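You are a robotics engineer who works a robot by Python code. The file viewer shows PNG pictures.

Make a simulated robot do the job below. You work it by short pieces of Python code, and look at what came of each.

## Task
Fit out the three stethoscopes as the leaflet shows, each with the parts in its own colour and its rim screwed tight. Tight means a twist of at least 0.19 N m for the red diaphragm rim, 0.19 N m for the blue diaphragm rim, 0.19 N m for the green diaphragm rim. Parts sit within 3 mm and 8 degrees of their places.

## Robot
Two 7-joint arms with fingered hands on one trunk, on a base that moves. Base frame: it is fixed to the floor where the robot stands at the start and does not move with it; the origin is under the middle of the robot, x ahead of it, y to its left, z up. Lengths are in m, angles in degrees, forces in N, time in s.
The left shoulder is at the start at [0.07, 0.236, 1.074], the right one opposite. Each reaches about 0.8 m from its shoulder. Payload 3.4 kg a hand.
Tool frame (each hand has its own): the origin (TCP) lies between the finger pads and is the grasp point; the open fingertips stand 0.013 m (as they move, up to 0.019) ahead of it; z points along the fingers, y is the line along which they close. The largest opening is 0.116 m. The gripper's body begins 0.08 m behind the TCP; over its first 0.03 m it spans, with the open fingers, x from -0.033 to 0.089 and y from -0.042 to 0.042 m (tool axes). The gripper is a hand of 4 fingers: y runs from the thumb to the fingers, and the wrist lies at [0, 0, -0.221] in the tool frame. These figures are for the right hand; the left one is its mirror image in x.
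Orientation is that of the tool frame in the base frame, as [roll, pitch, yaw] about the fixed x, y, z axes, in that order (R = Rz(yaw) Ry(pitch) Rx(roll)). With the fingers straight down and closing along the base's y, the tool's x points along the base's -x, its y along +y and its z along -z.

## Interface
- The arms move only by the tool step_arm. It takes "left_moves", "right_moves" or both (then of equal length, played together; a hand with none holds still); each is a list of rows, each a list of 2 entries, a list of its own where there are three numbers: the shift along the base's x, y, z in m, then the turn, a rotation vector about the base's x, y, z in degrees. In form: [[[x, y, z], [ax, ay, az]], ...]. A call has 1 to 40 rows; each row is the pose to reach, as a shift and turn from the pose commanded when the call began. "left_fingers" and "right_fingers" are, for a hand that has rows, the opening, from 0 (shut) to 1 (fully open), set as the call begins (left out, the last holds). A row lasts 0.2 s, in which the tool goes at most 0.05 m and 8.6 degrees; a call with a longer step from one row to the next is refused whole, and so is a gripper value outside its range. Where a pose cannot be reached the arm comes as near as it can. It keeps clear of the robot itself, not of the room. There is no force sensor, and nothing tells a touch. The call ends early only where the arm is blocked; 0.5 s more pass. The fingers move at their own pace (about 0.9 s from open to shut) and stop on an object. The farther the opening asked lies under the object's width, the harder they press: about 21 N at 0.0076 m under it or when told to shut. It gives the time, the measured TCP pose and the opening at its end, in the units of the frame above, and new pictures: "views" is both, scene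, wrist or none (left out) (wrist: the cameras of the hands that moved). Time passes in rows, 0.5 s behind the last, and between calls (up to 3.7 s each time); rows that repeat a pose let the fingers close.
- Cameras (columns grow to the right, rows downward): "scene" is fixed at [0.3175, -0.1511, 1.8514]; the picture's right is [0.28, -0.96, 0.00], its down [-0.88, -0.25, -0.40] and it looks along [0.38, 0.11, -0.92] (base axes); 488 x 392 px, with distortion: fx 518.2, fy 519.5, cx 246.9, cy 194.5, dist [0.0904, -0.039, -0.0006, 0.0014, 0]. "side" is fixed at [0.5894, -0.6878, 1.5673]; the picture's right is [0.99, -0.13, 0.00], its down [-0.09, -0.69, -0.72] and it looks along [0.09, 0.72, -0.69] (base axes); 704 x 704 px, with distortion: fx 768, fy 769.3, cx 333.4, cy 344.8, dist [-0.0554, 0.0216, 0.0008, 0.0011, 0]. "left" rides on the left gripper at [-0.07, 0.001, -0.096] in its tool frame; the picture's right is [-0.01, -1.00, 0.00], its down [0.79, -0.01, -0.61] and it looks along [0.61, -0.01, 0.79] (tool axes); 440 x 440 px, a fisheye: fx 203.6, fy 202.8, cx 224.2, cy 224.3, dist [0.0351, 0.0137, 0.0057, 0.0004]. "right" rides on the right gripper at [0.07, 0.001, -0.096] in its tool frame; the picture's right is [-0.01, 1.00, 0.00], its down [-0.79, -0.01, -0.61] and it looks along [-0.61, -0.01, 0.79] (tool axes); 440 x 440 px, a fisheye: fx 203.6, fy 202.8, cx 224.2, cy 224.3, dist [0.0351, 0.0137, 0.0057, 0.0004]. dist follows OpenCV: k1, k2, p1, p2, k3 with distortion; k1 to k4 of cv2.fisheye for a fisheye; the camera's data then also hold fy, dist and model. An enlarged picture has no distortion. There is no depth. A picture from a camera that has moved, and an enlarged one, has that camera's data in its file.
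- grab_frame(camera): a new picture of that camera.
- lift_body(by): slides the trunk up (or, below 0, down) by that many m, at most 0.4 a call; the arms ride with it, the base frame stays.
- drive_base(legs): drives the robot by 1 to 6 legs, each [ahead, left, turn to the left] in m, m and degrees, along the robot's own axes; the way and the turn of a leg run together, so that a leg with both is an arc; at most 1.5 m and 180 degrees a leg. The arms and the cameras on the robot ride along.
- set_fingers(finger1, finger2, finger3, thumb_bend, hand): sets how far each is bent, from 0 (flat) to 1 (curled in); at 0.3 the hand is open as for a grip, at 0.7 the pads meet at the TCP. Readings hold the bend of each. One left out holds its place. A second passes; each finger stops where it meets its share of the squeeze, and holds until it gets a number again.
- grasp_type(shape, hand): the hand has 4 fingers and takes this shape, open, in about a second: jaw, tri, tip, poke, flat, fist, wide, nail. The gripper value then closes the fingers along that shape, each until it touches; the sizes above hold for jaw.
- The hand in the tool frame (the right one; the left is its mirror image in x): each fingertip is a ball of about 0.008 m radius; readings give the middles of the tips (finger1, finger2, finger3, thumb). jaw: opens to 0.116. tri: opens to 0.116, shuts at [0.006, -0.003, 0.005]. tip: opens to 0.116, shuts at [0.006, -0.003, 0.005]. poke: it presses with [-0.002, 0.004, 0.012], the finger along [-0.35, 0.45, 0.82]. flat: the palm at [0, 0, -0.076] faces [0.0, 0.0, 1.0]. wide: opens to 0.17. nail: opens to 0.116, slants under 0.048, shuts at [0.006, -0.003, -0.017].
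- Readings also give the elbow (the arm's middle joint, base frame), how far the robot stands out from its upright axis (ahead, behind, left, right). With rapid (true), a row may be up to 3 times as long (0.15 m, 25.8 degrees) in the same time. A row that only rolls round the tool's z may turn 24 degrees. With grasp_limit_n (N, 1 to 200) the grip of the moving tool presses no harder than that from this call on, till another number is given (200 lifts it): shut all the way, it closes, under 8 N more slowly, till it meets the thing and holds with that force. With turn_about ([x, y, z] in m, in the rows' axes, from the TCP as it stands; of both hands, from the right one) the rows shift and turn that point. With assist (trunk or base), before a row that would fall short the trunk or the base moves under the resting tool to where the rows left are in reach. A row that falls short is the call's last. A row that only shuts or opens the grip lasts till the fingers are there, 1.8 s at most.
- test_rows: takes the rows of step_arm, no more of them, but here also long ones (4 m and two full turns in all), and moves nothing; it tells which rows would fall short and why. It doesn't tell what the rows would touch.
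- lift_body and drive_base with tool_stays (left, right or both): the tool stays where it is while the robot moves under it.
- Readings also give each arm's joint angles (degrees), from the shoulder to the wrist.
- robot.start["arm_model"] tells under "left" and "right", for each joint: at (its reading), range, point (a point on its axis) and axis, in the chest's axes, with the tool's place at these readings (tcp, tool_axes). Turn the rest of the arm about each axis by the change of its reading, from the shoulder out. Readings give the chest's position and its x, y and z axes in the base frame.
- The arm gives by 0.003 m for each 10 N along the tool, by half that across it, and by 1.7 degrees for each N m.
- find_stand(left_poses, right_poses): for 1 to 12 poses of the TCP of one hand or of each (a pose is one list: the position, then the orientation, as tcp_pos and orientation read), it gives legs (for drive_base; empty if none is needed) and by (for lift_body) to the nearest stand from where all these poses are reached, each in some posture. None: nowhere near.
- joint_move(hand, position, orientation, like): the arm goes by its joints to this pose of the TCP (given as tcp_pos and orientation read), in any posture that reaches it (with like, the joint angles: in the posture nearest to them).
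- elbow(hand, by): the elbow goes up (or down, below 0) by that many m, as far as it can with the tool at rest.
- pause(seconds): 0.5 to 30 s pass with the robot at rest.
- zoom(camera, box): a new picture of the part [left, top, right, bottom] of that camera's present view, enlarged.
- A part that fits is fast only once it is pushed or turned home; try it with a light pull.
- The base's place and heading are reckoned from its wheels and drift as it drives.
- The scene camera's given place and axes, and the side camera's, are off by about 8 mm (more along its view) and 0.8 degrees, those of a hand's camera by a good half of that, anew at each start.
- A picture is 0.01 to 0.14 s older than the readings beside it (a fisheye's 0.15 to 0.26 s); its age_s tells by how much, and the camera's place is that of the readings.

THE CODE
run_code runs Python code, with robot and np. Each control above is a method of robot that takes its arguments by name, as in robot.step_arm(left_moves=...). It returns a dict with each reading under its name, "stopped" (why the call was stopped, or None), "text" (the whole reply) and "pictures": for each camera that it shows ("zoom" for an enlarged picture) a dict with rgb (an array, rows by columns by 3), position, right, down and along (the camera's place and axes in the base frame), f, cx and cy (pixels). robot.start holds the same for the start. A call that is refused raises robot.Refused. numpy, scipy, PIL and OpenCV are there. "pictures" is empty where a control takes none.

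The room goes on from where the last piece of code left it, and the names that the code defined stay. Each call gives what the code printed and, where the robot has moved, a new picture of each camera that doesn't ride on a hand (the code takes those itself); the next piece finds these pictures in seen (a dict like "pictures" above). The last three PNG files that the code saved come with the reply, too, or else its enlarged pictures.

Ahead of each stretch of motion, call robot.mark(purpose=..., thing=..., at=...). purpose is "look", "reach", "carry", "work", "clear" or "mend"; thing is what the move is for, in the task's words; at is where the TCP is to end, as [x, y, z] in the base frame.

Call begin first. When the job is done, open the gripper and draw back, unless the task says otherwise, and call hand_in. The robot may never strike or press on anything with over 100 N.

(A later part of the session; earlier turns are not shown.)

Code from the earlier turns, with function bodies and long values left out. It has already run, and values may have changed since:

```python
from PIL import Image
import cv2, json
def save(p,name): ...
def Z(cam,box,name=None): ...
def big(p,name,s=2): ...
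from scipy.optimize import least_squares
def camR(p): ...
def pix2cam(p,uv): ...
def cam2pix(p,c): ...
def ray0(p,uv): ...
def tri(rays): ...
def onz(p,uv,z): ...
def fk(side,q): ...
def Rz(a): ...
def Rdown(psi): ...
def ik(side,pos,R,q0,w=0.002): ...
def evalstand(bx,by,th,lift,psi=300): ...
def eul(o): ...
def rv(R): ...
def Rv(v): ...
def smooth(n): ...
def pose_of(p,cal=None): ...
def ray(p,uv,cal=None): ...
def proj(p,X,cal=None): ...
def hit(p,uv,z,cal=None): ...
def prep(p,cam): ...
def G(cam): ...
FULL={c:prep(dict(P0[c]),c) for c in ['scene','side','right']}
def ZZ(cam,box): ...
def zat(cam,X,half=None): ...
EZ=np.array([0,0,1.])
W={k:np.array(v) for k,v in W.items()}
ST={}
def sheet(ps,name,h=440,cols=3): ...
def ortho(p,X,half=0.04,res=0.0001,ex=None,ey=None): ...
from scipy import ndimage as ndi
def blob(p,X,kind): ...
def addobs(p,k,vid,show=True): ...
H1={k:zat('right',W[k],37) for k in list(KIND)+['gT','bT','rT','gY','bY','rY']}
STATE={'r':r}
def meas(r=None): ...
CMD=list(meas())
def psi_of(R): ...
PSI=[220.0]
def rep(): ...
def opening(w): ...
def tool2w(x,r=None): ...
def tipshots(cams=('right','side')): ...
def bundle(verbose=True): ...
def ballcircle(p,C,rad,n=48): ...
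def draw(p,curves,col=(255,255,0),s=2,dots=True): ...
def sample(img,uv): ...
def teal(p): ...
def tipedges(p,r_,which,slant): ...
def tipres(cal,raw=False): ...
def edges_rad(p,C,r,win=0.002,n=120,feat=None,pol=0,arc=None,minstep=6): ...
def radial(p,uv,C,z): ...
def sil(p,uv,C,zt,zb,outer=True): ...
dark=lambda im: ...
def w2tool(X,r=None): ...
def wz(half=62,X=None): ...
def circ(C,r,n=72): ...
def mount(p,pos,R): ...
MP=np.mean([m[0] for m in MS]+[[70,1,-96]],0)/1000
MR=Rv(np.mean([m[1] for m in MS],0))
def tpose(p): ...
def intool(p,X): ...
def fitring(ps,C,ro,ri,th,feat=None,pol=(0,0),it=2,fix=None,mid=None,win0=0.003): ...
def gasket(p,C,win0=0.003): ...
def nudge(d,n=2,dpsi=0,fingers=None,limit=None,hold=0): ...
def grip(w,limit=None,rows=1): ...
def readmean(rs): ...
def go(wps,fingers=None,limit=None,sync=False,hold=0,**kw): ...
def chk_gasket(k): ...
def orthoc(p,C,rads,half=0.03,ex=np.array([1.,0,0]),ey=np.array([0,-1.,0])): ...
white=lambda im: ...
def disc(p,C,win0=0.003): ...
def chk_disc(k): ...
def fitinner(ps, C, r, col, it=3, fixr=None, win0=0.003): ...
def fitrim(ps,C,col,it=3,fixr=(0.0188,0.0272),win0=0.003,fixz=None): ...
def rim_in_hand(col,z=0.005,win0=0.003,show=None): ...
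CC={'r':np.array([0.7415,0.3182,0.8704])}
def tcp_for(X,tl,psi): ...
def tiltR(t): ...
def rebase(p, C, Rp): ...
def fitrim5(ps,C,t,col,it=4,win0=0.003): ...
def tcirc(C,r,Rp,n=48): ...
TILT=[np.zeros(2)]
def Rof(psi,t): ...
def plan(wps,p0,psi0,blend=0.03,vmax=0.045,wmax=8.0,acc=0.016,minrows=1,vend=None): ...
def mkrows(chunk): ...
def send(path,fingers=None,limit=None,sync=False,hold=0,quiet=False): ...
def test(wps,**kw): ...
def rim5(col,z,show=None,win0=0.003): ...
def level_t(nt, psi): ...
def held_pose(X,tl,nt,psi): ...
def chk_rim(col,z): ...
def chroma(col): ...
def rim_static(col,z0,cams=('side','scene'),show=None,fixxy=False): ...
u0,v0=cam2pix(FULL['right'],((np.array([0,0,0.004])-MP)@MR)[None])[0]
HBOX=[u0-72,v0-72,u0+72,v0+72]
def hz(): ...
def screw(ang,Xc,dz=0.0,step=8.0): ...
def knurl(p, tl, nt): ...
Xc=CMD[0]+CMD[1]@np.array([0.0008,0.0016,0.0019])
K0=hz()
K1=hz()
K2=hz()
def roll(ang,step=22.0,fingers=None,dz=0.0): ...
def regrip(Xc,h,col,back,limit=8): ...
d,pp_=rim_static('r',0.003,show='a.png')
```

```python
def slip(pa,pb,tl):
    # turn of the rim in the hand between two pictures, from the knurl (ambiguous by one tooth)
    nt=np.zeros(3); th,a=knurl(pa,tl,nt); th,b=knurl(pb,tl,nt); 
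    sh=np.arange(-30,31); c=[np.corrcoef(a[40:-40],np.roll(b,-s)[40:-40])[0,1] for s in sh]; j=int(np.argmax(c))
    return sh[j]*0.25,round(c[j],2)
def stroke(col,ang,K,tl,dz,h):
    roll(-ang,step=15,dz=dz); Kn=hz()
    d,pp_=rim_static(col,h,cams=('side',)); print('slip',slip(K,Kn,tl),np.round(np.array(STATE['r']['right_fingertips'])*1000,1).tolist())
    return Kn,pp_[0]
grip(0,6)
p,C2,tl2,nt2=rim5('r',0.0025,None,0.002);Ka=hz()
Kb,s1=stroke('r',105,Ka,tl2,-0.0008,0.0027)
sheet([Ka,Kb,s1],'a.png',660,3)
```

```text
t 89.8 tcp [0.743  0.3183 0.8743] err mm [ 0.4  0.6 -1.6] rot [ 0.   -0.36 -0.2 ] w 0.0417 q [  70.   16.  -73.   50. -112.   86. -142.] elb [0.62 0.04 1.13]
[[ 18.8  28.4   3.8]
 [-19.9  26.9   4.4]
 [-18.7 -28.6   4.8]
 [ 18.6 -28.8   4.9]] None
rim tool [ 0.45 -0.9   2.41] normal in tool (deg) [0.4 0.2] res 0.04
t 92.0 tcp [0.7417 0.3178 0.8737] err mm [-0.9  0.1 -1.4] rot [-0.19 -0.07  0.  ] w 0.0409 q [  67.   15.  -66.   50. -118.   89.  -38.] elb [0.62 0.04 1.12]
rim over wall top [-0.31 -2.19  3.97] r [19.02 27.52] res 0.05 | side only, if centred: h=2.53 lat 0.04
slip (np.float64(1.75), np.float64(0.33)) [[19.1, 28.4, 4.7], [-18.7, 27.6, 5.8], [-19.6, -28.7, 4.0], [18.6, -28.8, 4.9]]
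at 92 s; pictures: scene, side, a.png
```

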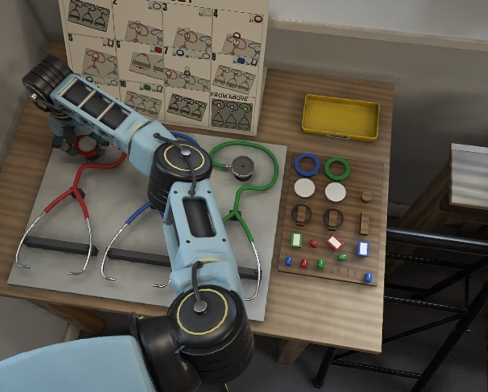

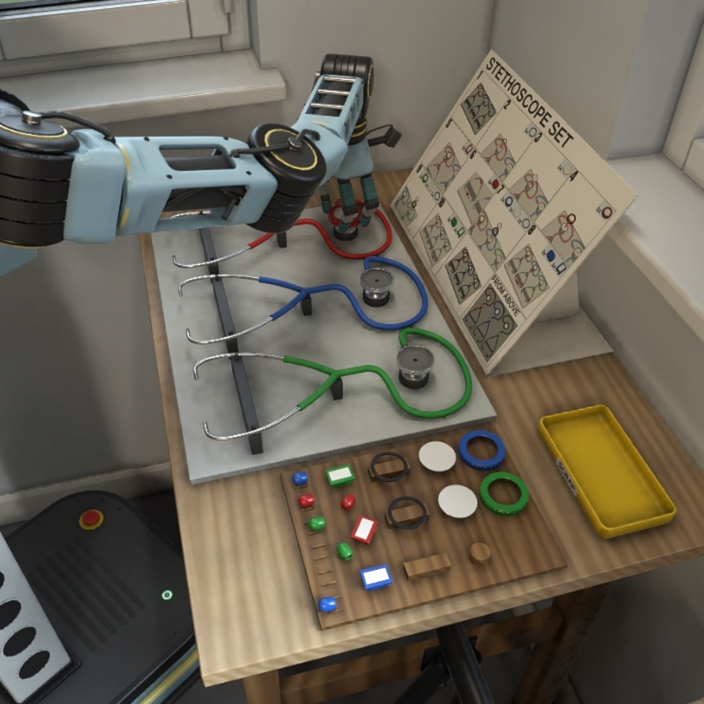

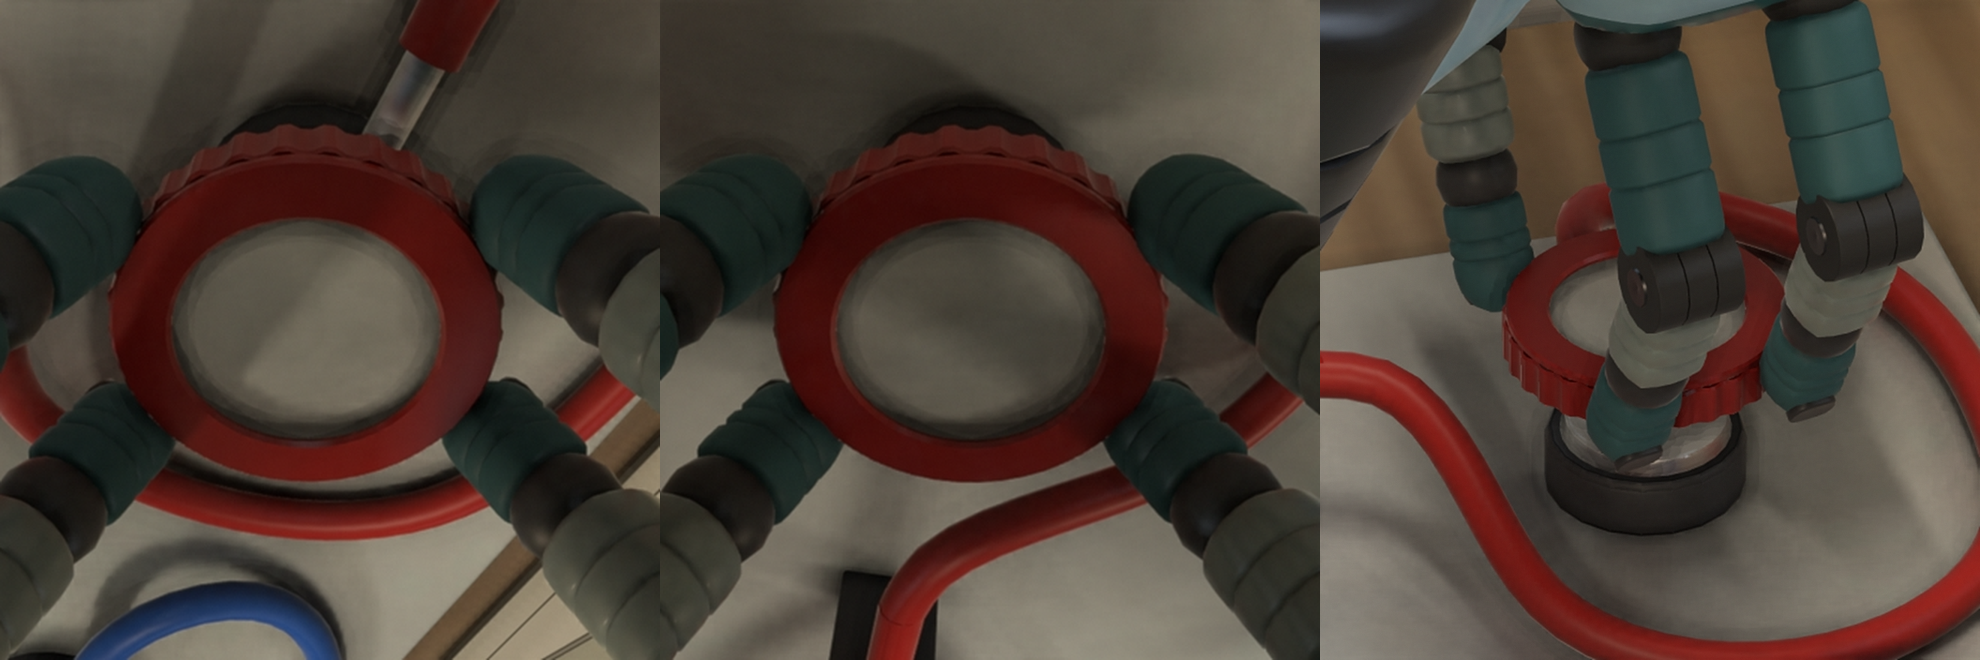

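```python
def kphase(p,col,z0=0.002,N=None):
    t,R=tpose(p);tl0=rv(R@Rdown(psi_of(R)).T)[:2]
    C2,t2,e=fitrim5([p],t+R@np.array([0,0,z0]),tl0,col,win0=0.0025);tl=intool(p,C2);nt=(tiltR(t2)@EZ)@R
    th=np.radians(np.arange(-34,34,0.25));rs=np.arange(0.0255,0.031,0.00004)
    P_=np.zeros((len(th),len(rs),3));P_[...,0]=rs*np.cos(th)[:,None];P_[...,1]=rs*np.sin(th)[:,None];P_[...,2]=0.0085+P_[...,:2]@nt[:2]
    uv=proj(p,t+(P_.reshape(-1,3)+tl)@R.T).reshape(len(th),len(rs),2)
    g=-ndi.gaussian_filter(sample(chroma(col)(p['rgb'].astype(float)),uv),(1,4),order=(0,1),mode='nearest'); r=rs[g.argmax(1)]
    out={}
    for n in ([N] if N else range(24,41,2)):
        A=np.c_[np.cos(n*th),np.sin(n*th),np.ones_like(th),th,th**2];c=np.linalg.lstsq(A,r,rcond=None)[0]
        out[n]=(round(np.degrees(np.arctan2(c[1],c[0]))/n,2),round(np.hypot(c[0],c[1])*1000,3))
    return out,tl
print(kphase(K0,'r')[0])
for K in (K0,K1,K2,Ka,Kb): print(kphase(K,'r',N=30),kphase(K,'r',N=32)[0])
```

```text
{24: (np.float64(3.31), np.float64(0.047)), 26: (np.float64(-5.39), np.float64(0.11)), 28: (np.float64(-4.6), np.float64(0.297)), 30: (np.float64(-4.32), np.float64(0.378)), 32: (np.float64(-4.01), np.float64(0.306)), 34: (np.float64(-4.01), np.float64(0.123)), 36: (np.float64(2.12), np.float64(0.039)), 38: (np.float64(1.41), np.float64(0.08)), 40: (np.float64(0.54), np.float64(0.032))}
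({30: (np.float64(-4.32), np.float64(0.378))}, array([0.0008, 0.0017, 0.0018])) {32: (np.float64(-4.01), np.float64(0.306))}
({30: (np.float64(-4.98), np.float64(0.381))}, array([0.0009, 0.0014, 0.0018])) {32: (np.float64(-4.64), np.float64(0.297))}
({30: (np.float64(-5.11), np.float64(0.386))}, array([0.0009, 0.0018, 0.0019])) {32: (np.float64(-4.78), np.float64(0.298))}
({30: (np.float64(-4.59), np.float64(0.379))}, array([ 0.0005, -0.0009,  0.0024])) {32: (np.float64(-4.25), np.float64(0.302))}
({30: (np.float64(-4.62), np.float64(0.378))}, array([ 0.0004, -0.0002,  0.0024])) {32: (np.float64(-4.34), np.float64(0.294))}
at 92 s; pictures: none, as the robot has not moved
```

```python
def ph(col,z0=0.0022):
    K=hz();o,tl=kphase(K,col,z0,N=30);return o[30][0],tl,K
def stroke(col,ang,ph0,dz,h,step=15):
    roll(-ang,step=step,dz=dz); f,tl,K=ph(col); s=(f-ph0+6)%12-6
    d,pp_=rim_static(col,h,cams=('side',)); print('slip mod 12: %.2f'%s,'rim in tool',(tl*1000).round(1),np.round(np.array(STATE['r']['right_fingertips'])*1000,1).tolist())
    return f,s,K,pp_[0]
f=-4.62
for ang in (102,90):
    f,s,K,s1=stroke('r',ang,f,-0.0003,0.0022)
    if abs(s)>0.7: break
sheet([Kb,K,s1],'a.png',660,3)
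```

```text
t 94.1 tcp [0.7407 0.3191 0.8739] err mm [-1.9  1.4 -0.9] rot [-0.05  0.4  -0.4 ] w 0.0408 q [  62.   12.  -55.   50. -128.   92.   62.] elb [0.6  0.04 1.1 ]
rim over wall top [-0.3  -2.25  3.83] r [19.02 27.52] res 0.08 | side only, if centred: h=2.48 lat 0.08
slip mod 12: 0.02 rim in tool [ 0.2 -0.1  2.6] [[19.1, 28.4, 4.7], [-18.7, 27.6, 5.8], [-19.6, -28.7, 4.0], [18.6, -28.8, 4.9]]
t 96.1 tcp [0.7412 0.319  0.8734] err mm [-1.4  1.3 -1.1] rot [ 0.27  0.23 -0.2 ] w 0.041 q [  59.    9.  -44.   50. -139.   95.  148.] elb [0.59 0.05 1.09]
rim over wall top [-0.19 -1.5   3.06] r [19.02 27.52] res 0.09 | side only, if centred: h=2.19 lat 0.06
slip mod 12: -0.03 rim in tool [0.3 0.1 2.5] [[18.6, 29.5, 5.6], [-18.7, 27.6, 5.8], [-19.6, -28.7, 4.0], [19.0, -28.0, 5.8]]
at 96 s; pictures: scene, side, a.png
```

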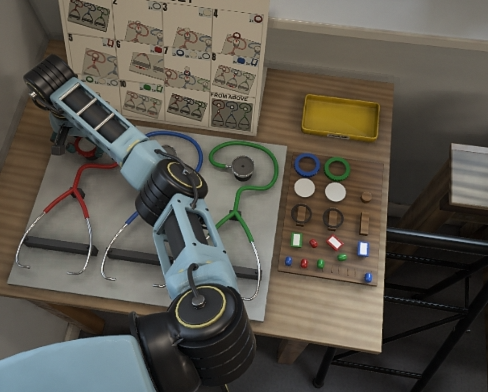

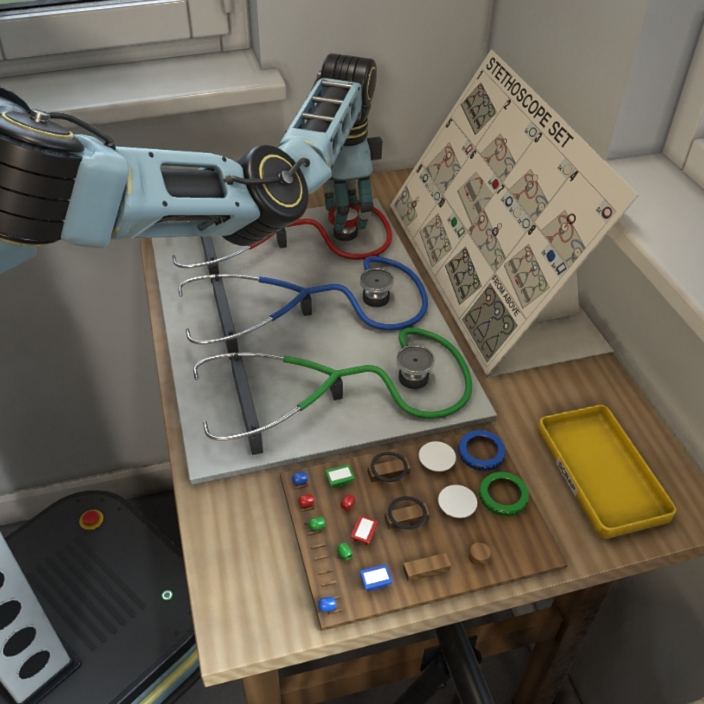

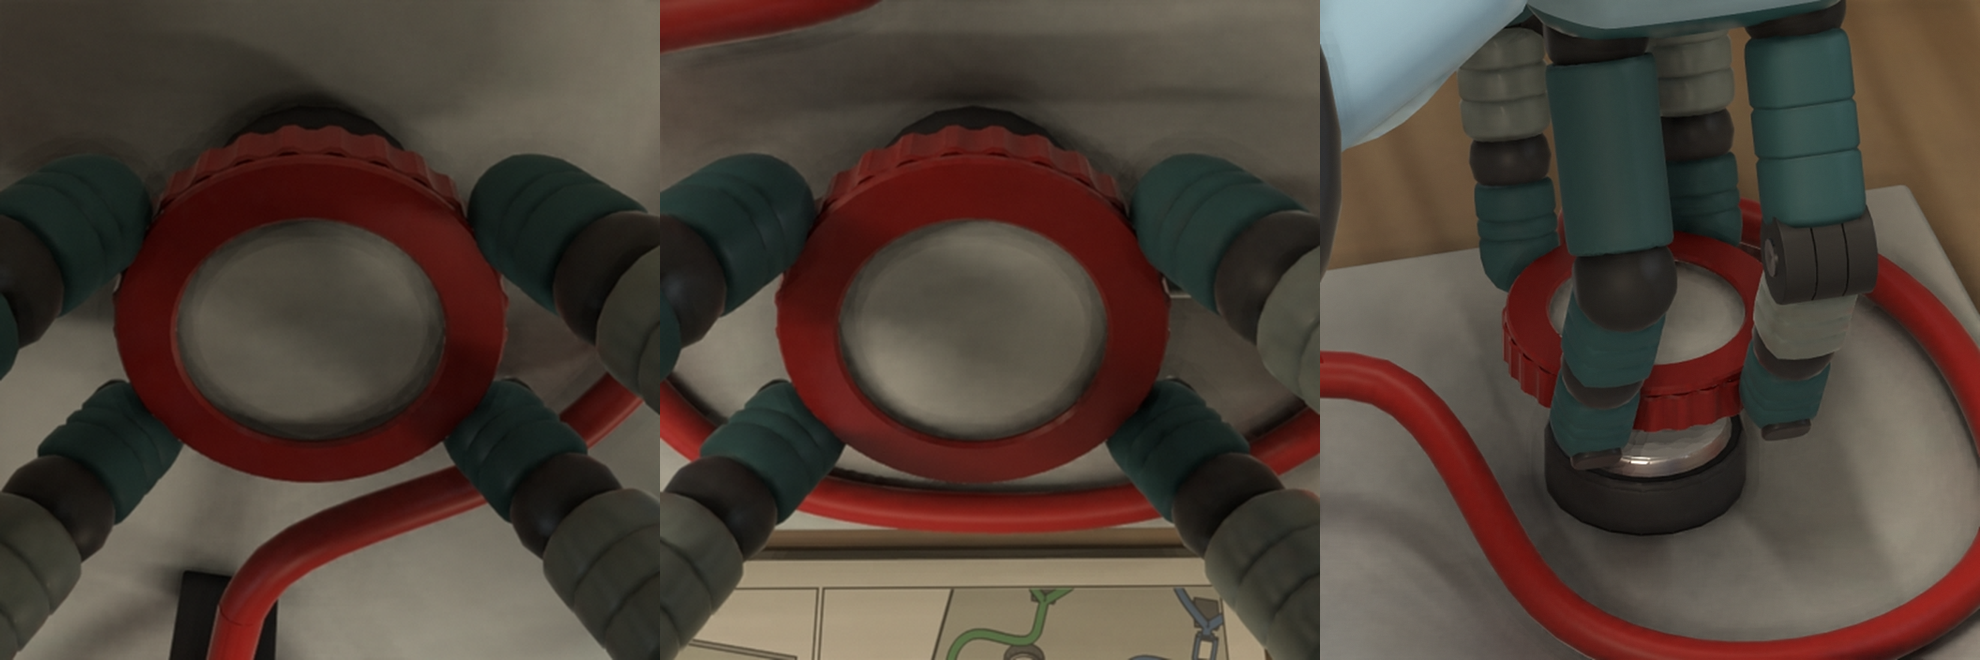

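```python
TOT=593
def rewind(back,dz=0.0):
    send([(CMD[0]+[0,0,dz],PSI[0],np.zeros(2))],fingers=opening(0.054),quiet=True); roll(back)
rewind(297)
grip(0,6);f,tl,K0=ph('r');print(f,tl)
for ang in (102,102,90):
    f,s,K,s1=stroke('r',ang,f,-0.0002,0.0018);TOT+=ang
    if abs(s)>0.7: break
print(TOT);sheet([K0,K,s1],'a.png',660,3)
```

```text
t 100.6 tcp [0.741  0.3163 0.8742] err mm [-1.6 -1.4 -0.3] rot [ 0.   -0.36 -0.1 ] w 0.0539 q [  71.   17.  -75.   51. -111.   86. -141.] elb [0.63 0.04 1.13]
t 101.8 tcp [0.743  0.3181 0.8741] err mm [ 0.4  0.4 -0.4] rot [ 0.14 -0.39 -0.3 ] w 0.0421 q [  71.   16.  -75.   51. -111.   86. -141.] elb [0.62 0.03 1.13]
[[ 19.2  27.9   5.3]
 [-18.5  28.    4.9]
 [-18.7 -28.1   5.6]
 [ 18.9 -29.    3.8]] None
4.29 [ 0.0007 -0.      0.0021]
t 104.0 tcp [0.7404 0.3181 0.8729] err mm [-2.2  0.4 -1.4] rot [-0.46 -0.19 -0.3 ] w 0.0413 q [  67.   14.  -66.   49. -118.   89.  -41.] elb [0.62 0.04 1.12]
rim over wall top [-0.23 -1.54  2.73] r [19.02 27.52] res 0.05 | side only, if centred: h=1.75 lat 0.01
slip mod 12: -0.65 rim in tool [ 0.4 -0.1  2.5] [[18.1, 27.9, 6.0], [-18.5, 28.0, 4.9], [-18.7, -28.1, 5.6], [18.9, -29.0, 3.8]]
t 106.1 tcp [0.7404 0.3183 0.873 ] err mm [-2.2  0.6 -1.1] rot [0.11 0.53 0.4 ] w 0.0412 q [  63.   13.  -56.   50. -127.   92.   58.] elb [0.61 0.04 1.1 ]
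rim over wall top [-0.43 -2.97  3.75] r [19.02 27.52] res 0.09 | side only, if centred: h=1.86 lat 0.05
slip mod 12: -2.18 rim in tool [-0.3 -0.2  2.6] [[18.1, 27.9, 6.0], [-19.6, 27.5, 4.1], [-18.7, -28.1, 5.6], [18.9, -29.0, 3.8]]
797
at 106 s; pictures: scene, side, a.png
```

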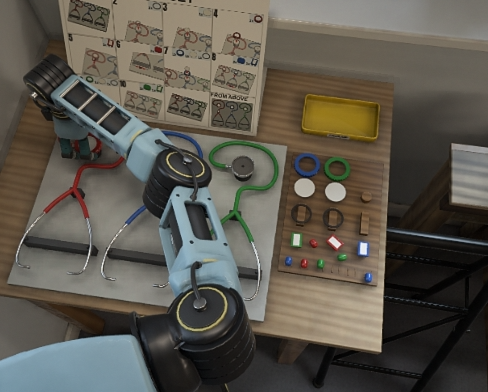

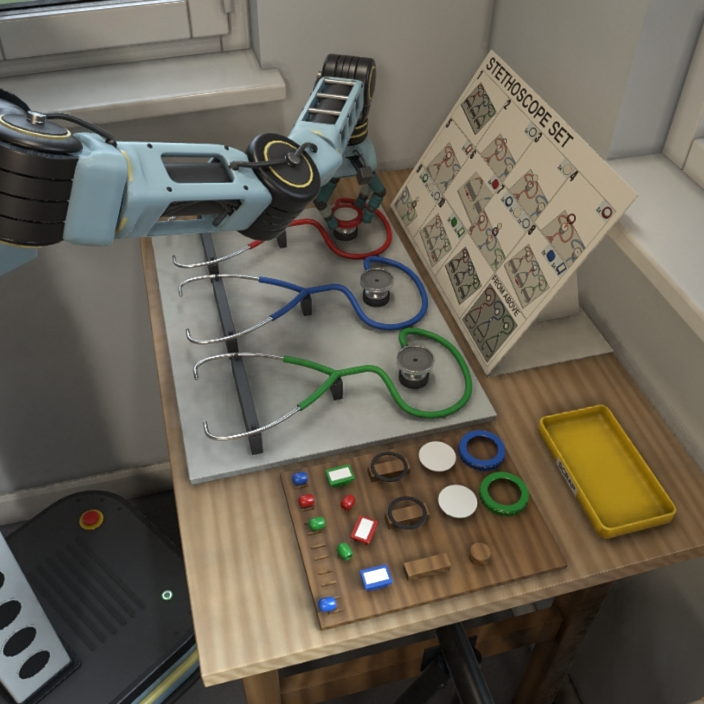

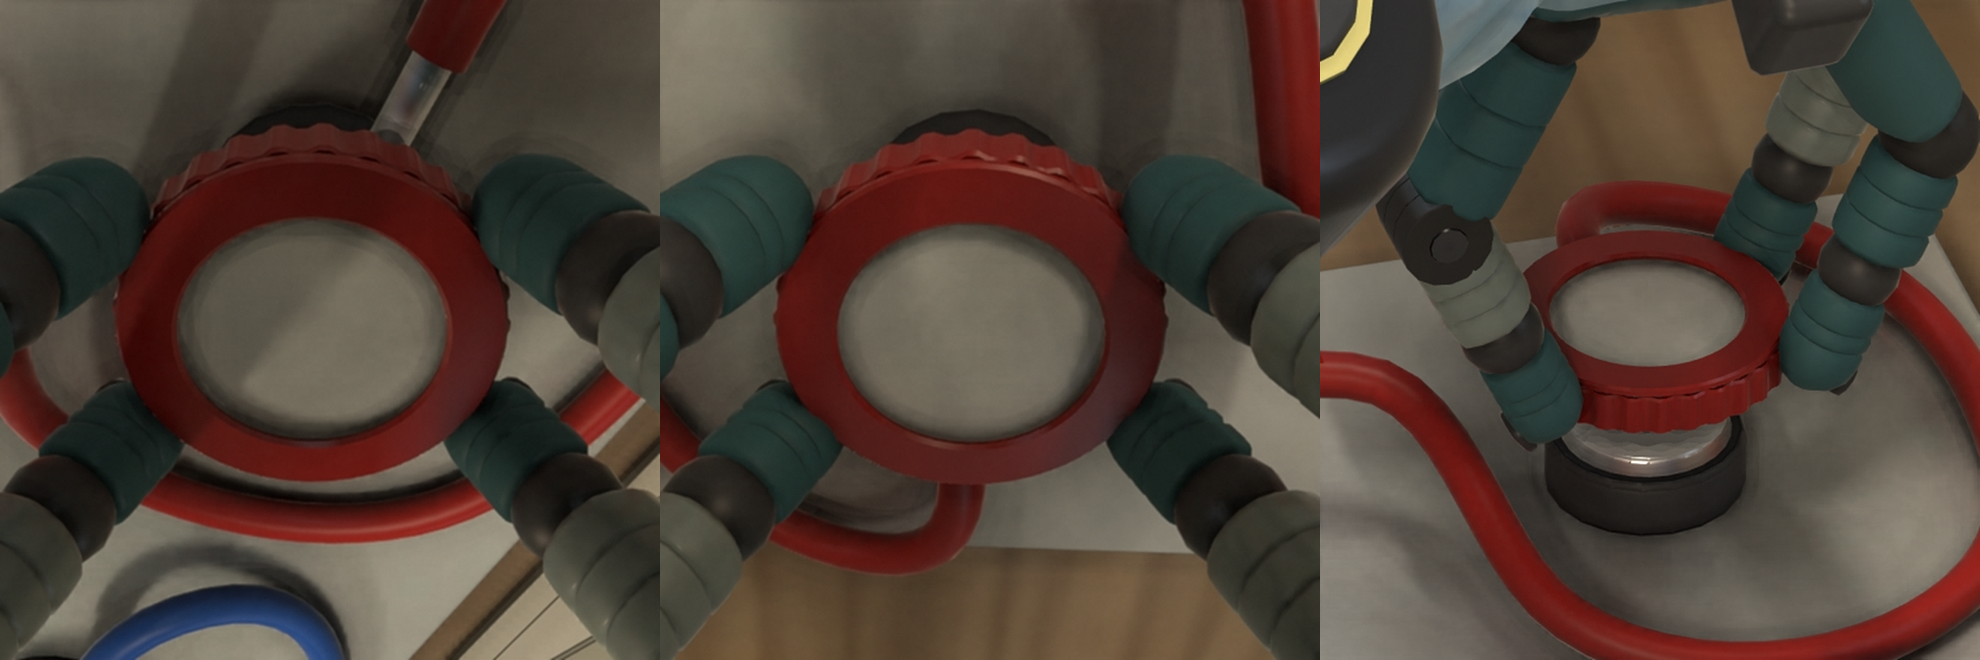

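```python
def bgshots():
    return [G('right')]+[ZZ('right',b) for b in ([110,20,330,150],[20,130,140,260],[300,130,420,260],[150,240,290,335])]
def yawdiff(A,B,show=None):
    # turn of the hand between two sets of pictures: sparse flow on the background, rigid fit on the table plane
    t,R=tpose(A[0]);rows=[];rhs=[];ims=[]
    for a,b in list(zip(A,B))[1:]:
        ga,gb=[cv2.cvtColor(x['rgb'],cv2.COLOR_RGB2GRAY) for x in (a,b)]
        pts=cv2.goodFeaturesToTrack(cv2.GaussianBlur(ga,(0,0),1.5),150,0.02,10,blockSize=9)
        q,st,er=cv2.calcOpticalFlowPyrLK(ga,gb,pts,None,winSize=(25,25),maxLevel=2);pts=pts[:,0];q=q[:,0]
        tlm=ndi.binary_dilation((teal(a)>4)|(teal(b)>4),iterations=25)
        X=hit(a,pts,0.835);Y=hit(a,q,0.835);d=np.linalg.norm(X[:,:2]-t[:2],axis=1)
        ok=(st[:,0]==1)&(~tlm[pts[:,1].astype(int),pts[:,0].astype(int)])&(d>0.06)&(d<0.5)&(np.linalg.norm(q-pts,axis=1)<20)
        im=a['rgb'].copy()
        for u,v in zip(pts[ok],q[ok]): cv2.line(im,tuple(int(k) for k in u),tuple(int(k) for k in u+(v-u)*5),(255,255,0),1)
        ims.append(im); rows.append((a,X[ok],q[ok]))
    def f(x):
        return np.concatenate([((proj(a,t+(X-t-x[:3])@Rv(x[3:]))-q)/a['f']*600).ravel() for a,X,q in rows if len(X)]+[x[:3]/0.001,x[3:5]/0.3])
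    s=least_squares(f,np.zeros(6),loss='cauchy',f_scale=0.4,x_scale=[.001]*3+[.3]*3)
    if show: sheet(ims,show,500,2)
    return s.x*[1000,1000,1000,1,1,1],np.median(np.abs(s.fun)),sum(len(X) for a,X,q in rows)
A=bgshots();f1=f
robot.mark(purpose='clear',thing='red diaphragm rim',at=CMD[0].tolist())
grip(0.054)
B=bgshots();f2,tl,K=ph('r');print('knurl phase before/after',f1,f2,'-> hand turned by',f2-f1)
print(yawdiff(A,B,'a.png'))
d,pp_=rim_static('r',0.0018,show='b.png')
```

```text
t 107.1 tcp [0.7398 0.3198 0.8735] err mm [-2.8  2.1 -0.6] rot [ 0.13  0.43 -0.4 ] w 0.0543 q [  64.   12.  -56.   50. -127.   92.   59.] elb [0.61 0.04 1.1 ]
[[ 18.9  34.7   5.2]
 [-18.6  34.7   3.7]
 [-19.6 -35.6   5.5]
 [ 19.2 -35.2   5.2]] None
knurl phase before/after 1.46 0.14 -> hand turned by -1.3199999999999998
(array([ 0.3555,  0.2139,  0.3965,  0.2697,  0.2854, -0.8224]), np.float64(0.5818871053919447), 136)
rim over wall top [-0.   -0.09  1.95] r [19.28 27.36] res 0.05 | side only, if centred: h=1.88 lat 0.03
at 107 s; pictures: scene, side, a.png, b.png
```

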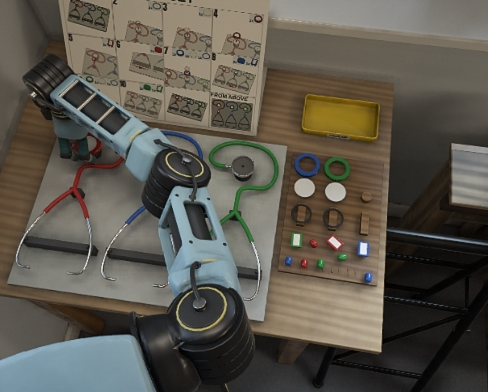

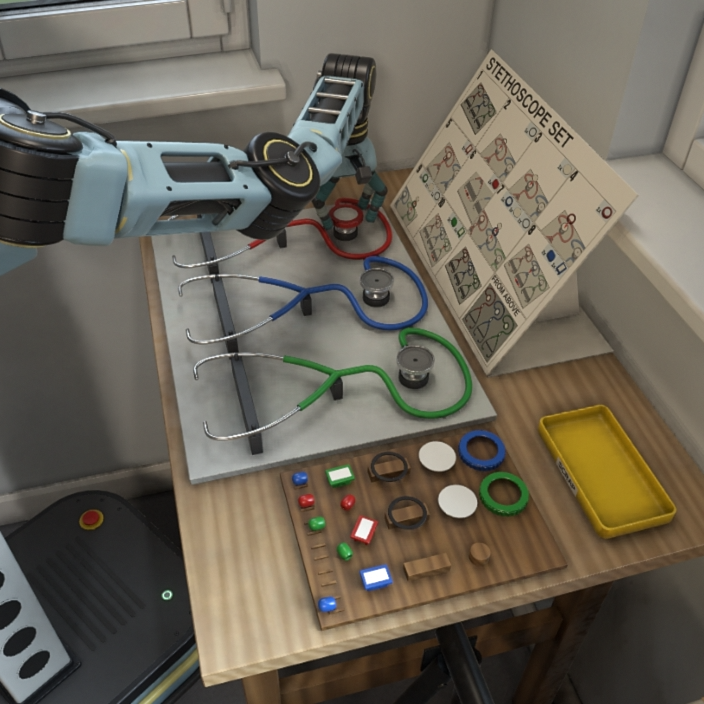

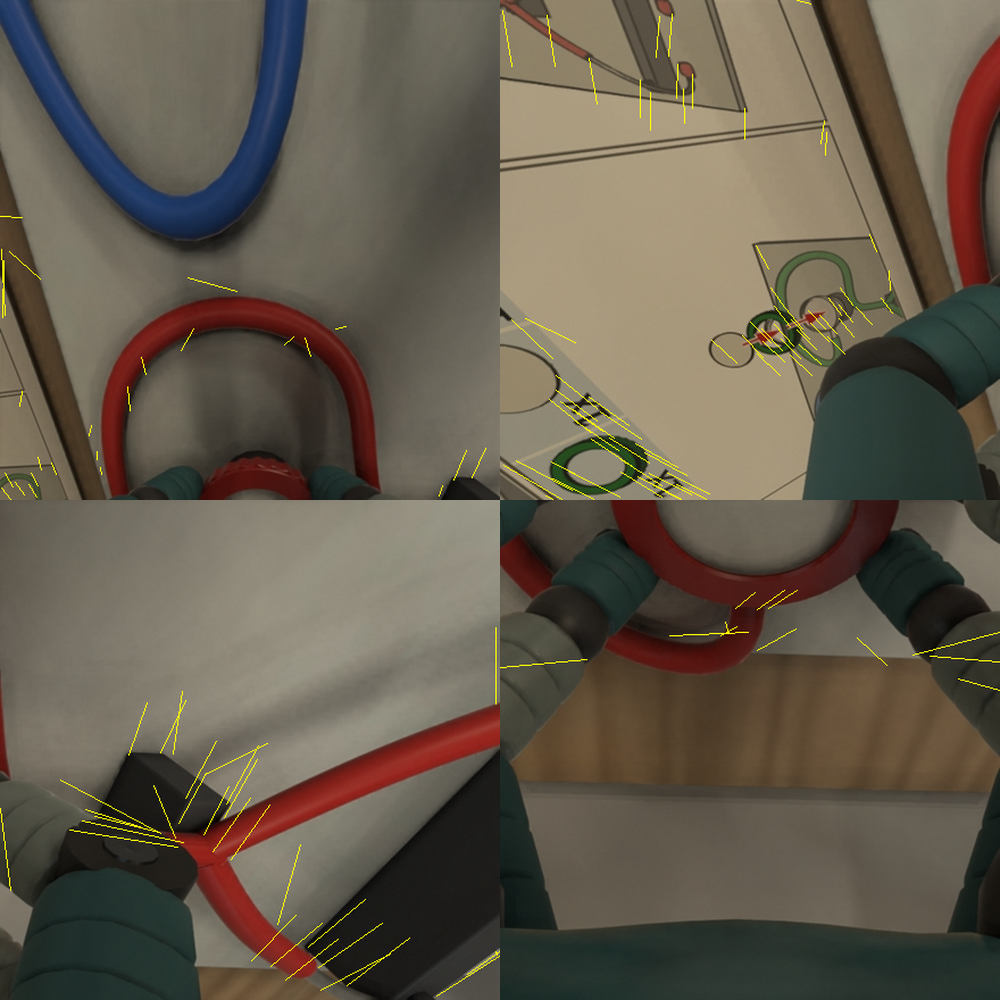

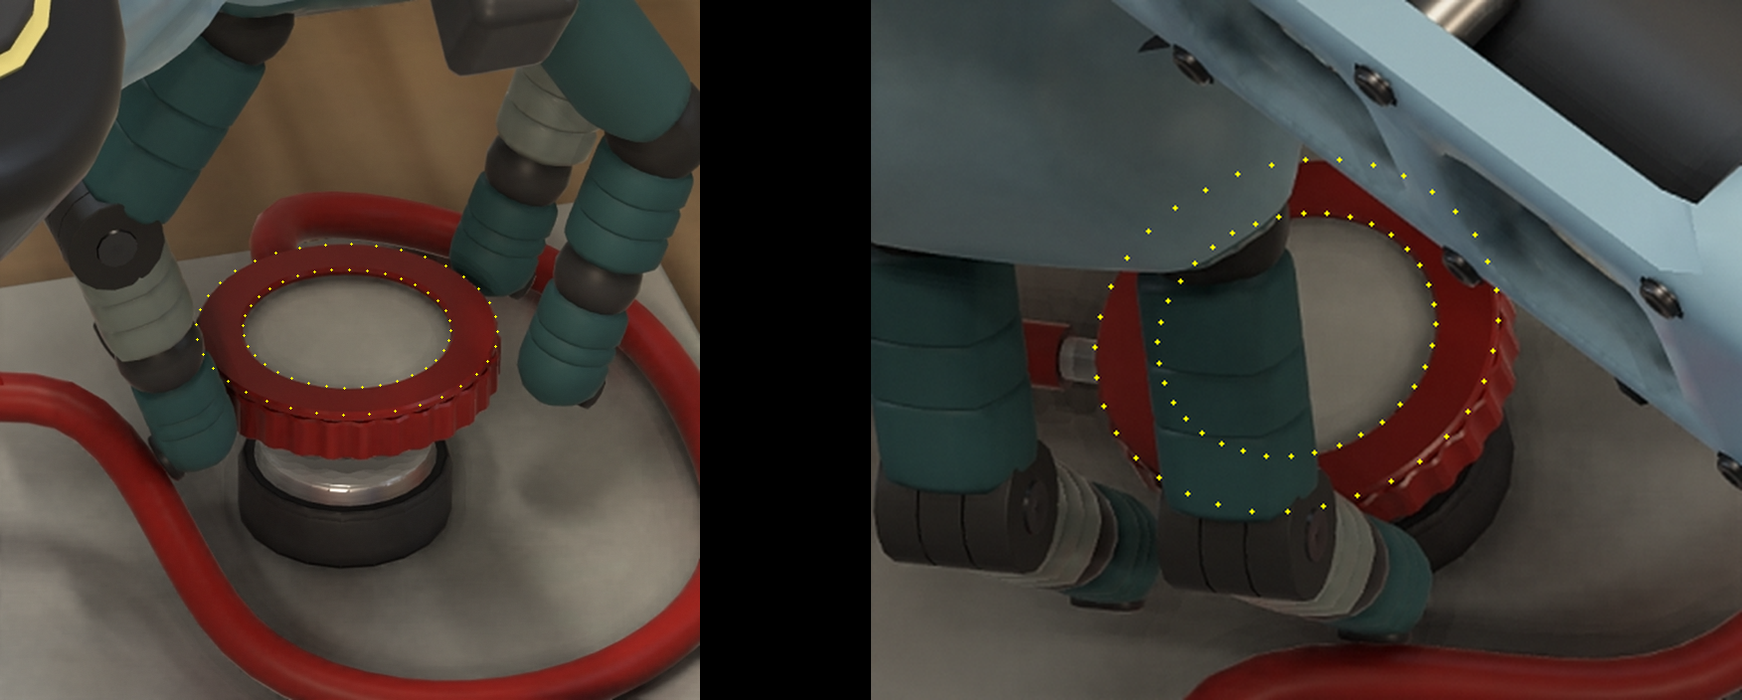

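```python
a=ZZ('side',[455,275,530,365]);b=ZZ('scene',[205,92,259,136])
big(a,'a.png',1.6);big(b,'b.png',2.4);LF=(a,b)
```

```text
at 107 s; pictures: a.png, b.png
```

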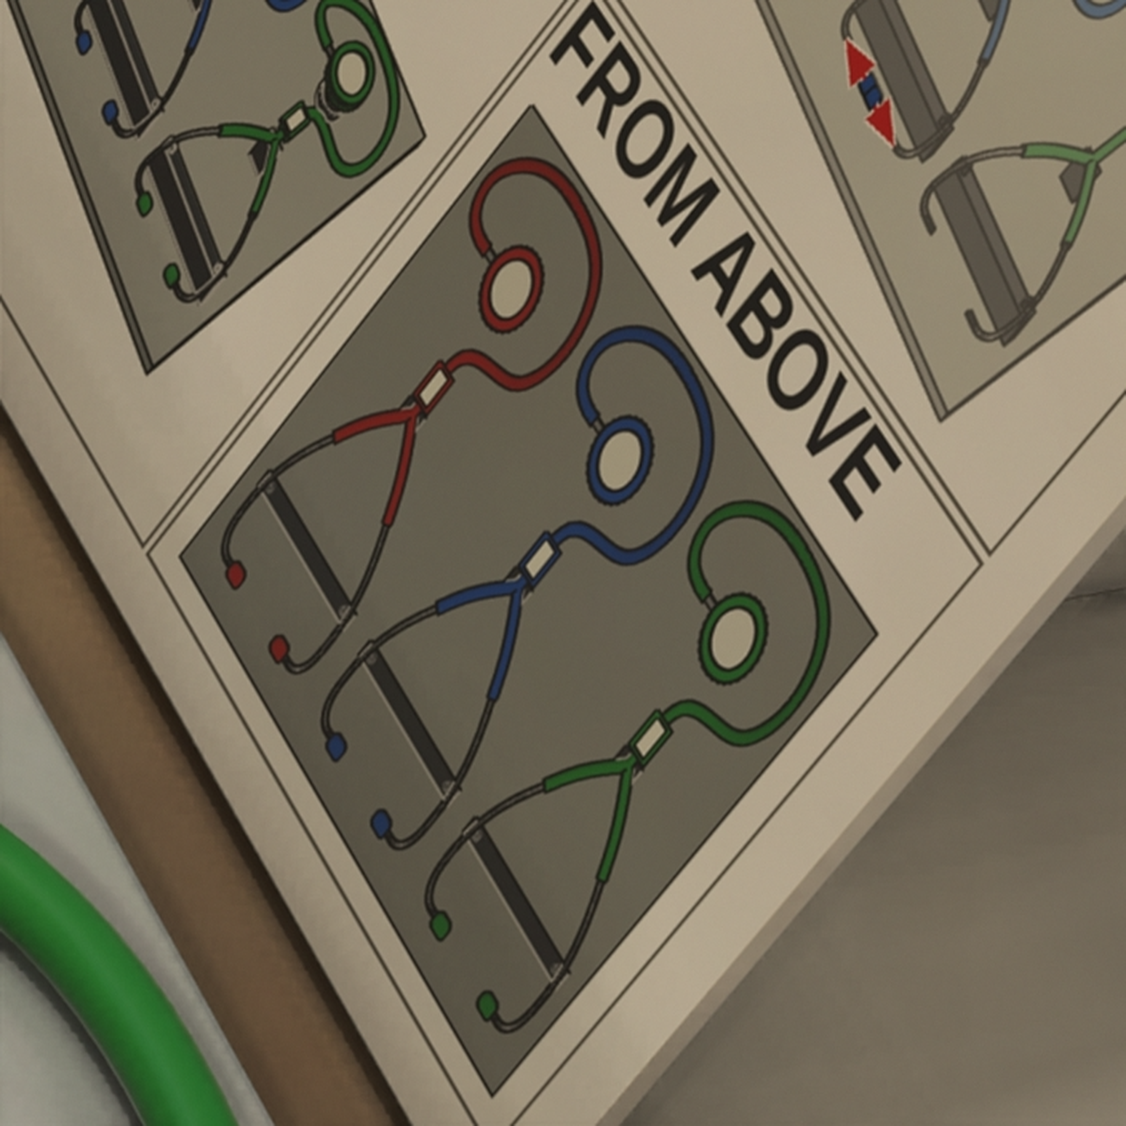

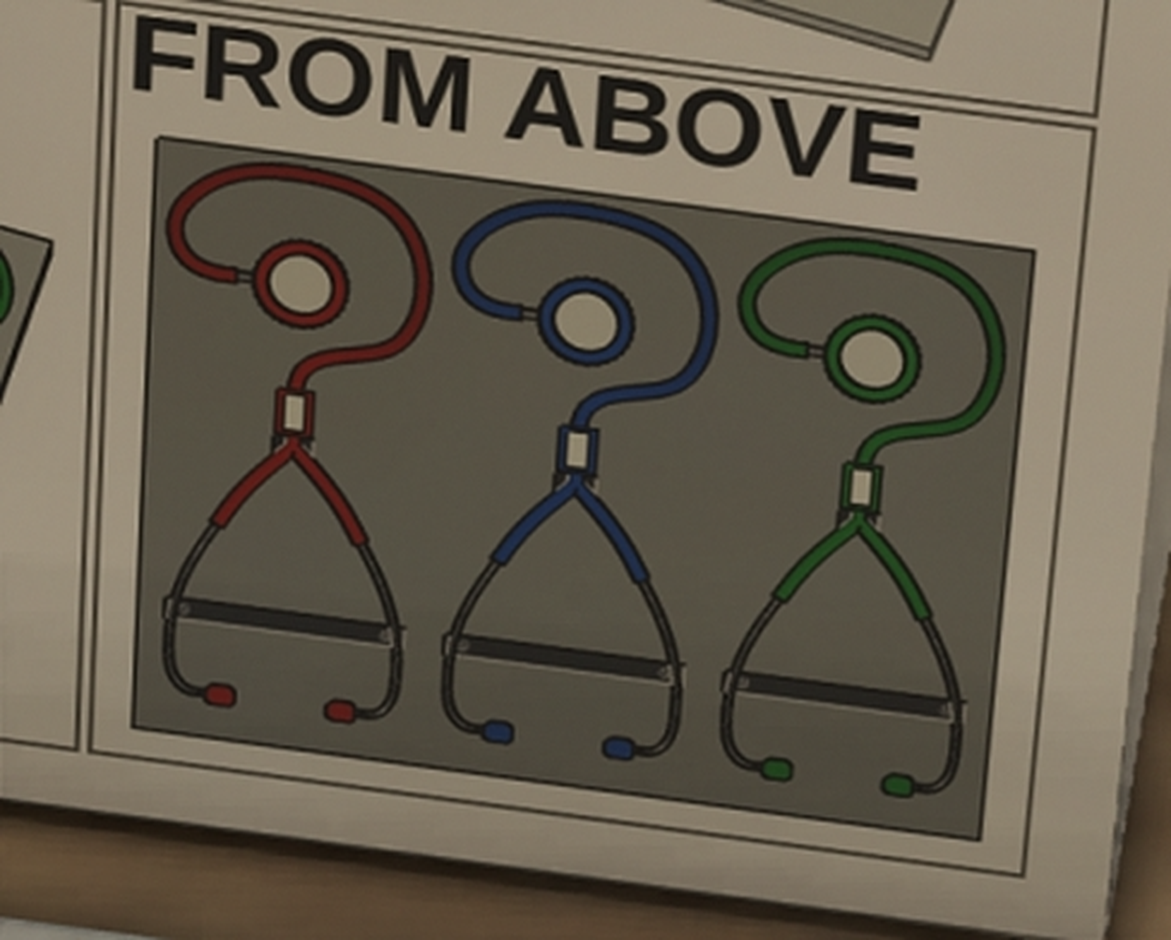

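```python
# table axes from the three chestpieces
V=(W['rch']-W['gch']);V[2]=0;PITCH=np.linalg.norm(V)/2;V/=np.linalg.norm(V);U=np.array([V[1],-V[0],0]);AZ=np.degrees(np.arctan2(U[1],U[0]));print('az',AZ,'pitch',PITCH)
def uvz(X,ref): d=np.array(X)-ref; return np.array([d@U,d@V,d[2]])*1000
# plate corners
for n,s_,d_ in [('NR',(659/2.5,801/2.5),(286/1.5,720/1.5)),('FR',(717/2.5,366/2.5),(744/1.5,625/1.5))]:
    X,e=tri([ray(FULL['scene'],s_),ray(FULL['side'],d_)]);print(n,X,uvz(X,W['bch']),e)
print('NL',uvz(hit(FULL['side'],[228/1.5,349/1.5],0.831)[0],W['bch']),'FL',uvz(hit(FULL['side'],[566/1.5,298/1.5],0.831)[0],W['bch']))
src=np.float32([[532,105],[877,634],[493,1096],[180,555]]);src=(src+0.5)/1.6-0.5
sc_=3.0;dst=np.float32([[0,0],[530,0],[530,385],[0,385]])*sc_+20
Hm=cv2.getPerspectiveTransform(src.astype(np.float32),dst.astype(np.float32));im=cv2.warpPerspective(LF[0]['rgb'],Hm,(1630,1200),flags=cv2.INTER_CUBIC)
Image.fromarray(im).save('a.png')
g=ndi.gaussian_filter(im.astype(float),(1.5,1.5,0));m=(g.min(2)>115)&(g[...,0]-g[...,2]<45);lab,n=ndi.label(m)
for i in range(1,n+1):
    mm=lab==i
    if 600<mm.sum()<12000: print('white',mm.sum(),((np.array(ndi.center_of_mass(mm))[::-1]-20)/sc_).round(2))
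for col in 'rbg':
    c=chroma(col)(g);mm=c>{'r':35,'b':22,'g':22}[col];mm[:1000]=False;lab,n=ndi.label(mm)
    for i in range(1,n+1):
        if (lab==i).sum()>300: yy,xx=np.nonzero(lab==i);print(col,'tip',((np.array([xx.mean(),yy.mean()])-20)/sc_).round(2),(np.ptp(xx)/sc_).round(1))
```

```text
az 7.085078258098165 pitch 0.16801100122021745
NR [ 0.4924 -0.1396  0.8295] [-305.9425 -256.0944  -35.9162] [0.0004, 0.0004]
FR [ 0.8767 -0.0908  0.8276] [  81.4021 -255.1166  -37.8007] [0.0006, 0.0006]
NL [-305.174   252.5254  -34.4031] FL [ 81.3685 253.9408 -34.4031]
white 5621 [91.76 81.63]
white 8028 [264.88  81.46]
white 8100 [438.93  81.53]
white 1582 [ 90.58 164.36]
white 1786 [264.52 164.44]
white 1643 [438.71 164.46]
r tip [ 53.83 356.78] 16.3
r tip [129.15 356.76] 15.3
b tip [227.46 356.73] 13.3
b tip [302.95 356.67] 13.3
g tip [401.29 356.73] 15.0
g tip [476.58 356.73] 14.7
at 107 s; pictures: a.png
```

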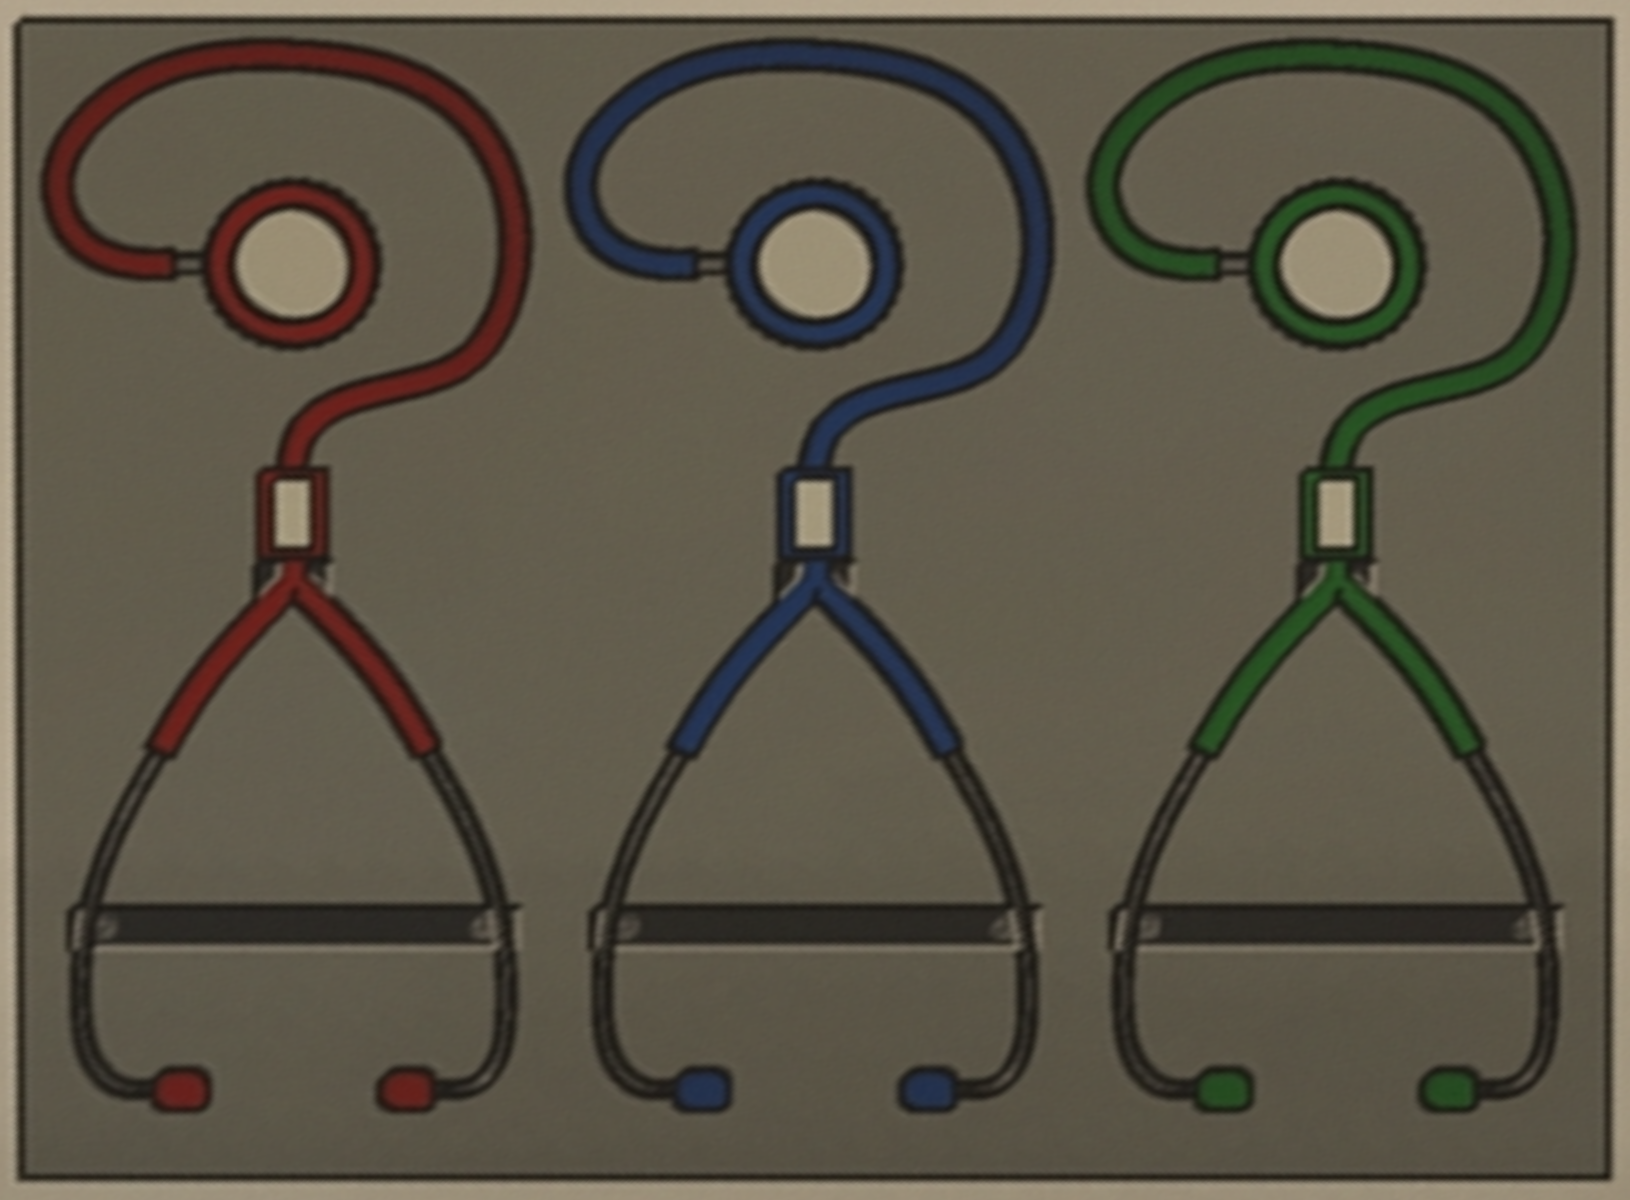

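```python
def cyl_edges(p,A,B,r,feat,win,n=16,pol=-1):
    o=pose_of(p)[0];img=feat(p['rgb'].astype(float)) if feat else None;out=[]
    for s in np.linspace(0,1,n):
        X=A+(B-A)*s;nn=np.cross(B-A,X-o);nn/=np.linalg.norm(nn)
        for sg in (-1,1):
            rs=np.arange(r-win,r+win,0.00003);uv=proj(p,X+sg*rs[:,None]*nn);px=np.linalg.norm(uv[1]-uv[0])
            if feat: g=pol*ndi.gaussian_filter1d(sample(img,uv),max(0.7/px,1),order=1,mode='nearest')
            else: g=np.sqrt(sum(ndi.gaussian_filter1d(sample(p['rgb'][...,i].astype(float),uv),max(0.7/px,1),order=1,mode='nearest')**2 for i in range(3)))
            j=g.argmax()
            if 1<j<len(rs)-2: out.append(uv[j])
    return np.array(out)
def fitcyl(ps,A,B,r,feat,win=0.003,fixr=False):
    A=np.array(A,float);B=np.array(B,float);d=(B-A)/np.linalg.norm(B-A);e1=np.cross(EZ,d);e1/=np.linalg.norm(e1);e2=np.cross(d,e1);x=np.r_[0,0,0,0,r]
    ends=lambda x:(A+x[0]*e1+x[1]*e2,B+x[2]*e1+x[3]*e2)
    for w in (win,win/2,0.0006):
        E=[ray(p,cyl_edges(p,*ends(x),x[4],feat,w)) for p in ps];x0=x.copy()
        def f(x):
            a,b=ends(x);rs=[]
            for o,dd in E:
                nn=np.cross(dd,b-a);nn/=np.linalg.norm(nn,axis=1,keepdims=True);rs.append(np.abs(nn@(a-o))-x[4])
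            r_=np.concatenate(rs)*1000;return np.r_[np.sign(r_)*0.2*np.sqrt(np.log1p((r_/0.2)**2)),(x-x0)*10,(x[4]-r)*(1e5 if fixr else 0)]
        s=least_squares(f,x,x_scale=0.001);x=s.x
    return (*ends(x),x[4],np.median(np.abs(s.fun)))
for c in 'rbg':
    C=W[c+'ch'];a,b,r_,e=fitcyl([ST[c+'Y','side'],ST[c+'Y','scene'],H1[c+'Y']][:2],C-U*0.094+EZ*0.005,C-U*0.072+EZ*0.005,0.0047,chroma(c),0.004)
    print(c,uvz(a,C),uvz(b,C),r_*1000,e)
ims=[]
for c in 'rbg':
    for sg in (1,-1):
        X=W[c+'ch']-U*0.2766+V*sg*0.0335+EZ*0.005
        ims+=[orthoc(q,X,(0.0001,),0.02,-V,-U) for q in (ST[c+'T','scene'],ST[c+'T','side'],H1[c+'T'])]
sheet(ims,'a.png',330,6)
```

```text
r [-94.       0.0434   1.8728] [-72.       0.0275   1.9173] 4.350990699997873 0.0017557086256596533
b [-94.       0.0732   1.9171] [-72.       0.061    1.9353] 4.311976055345218 0.028359501897813767
g [-94.      -0.0663   2.021 ] [-72.      -0.0798   2.0949] 4.328457036568817 0.03019173195040556
at 107 s; pictures: a.png
```

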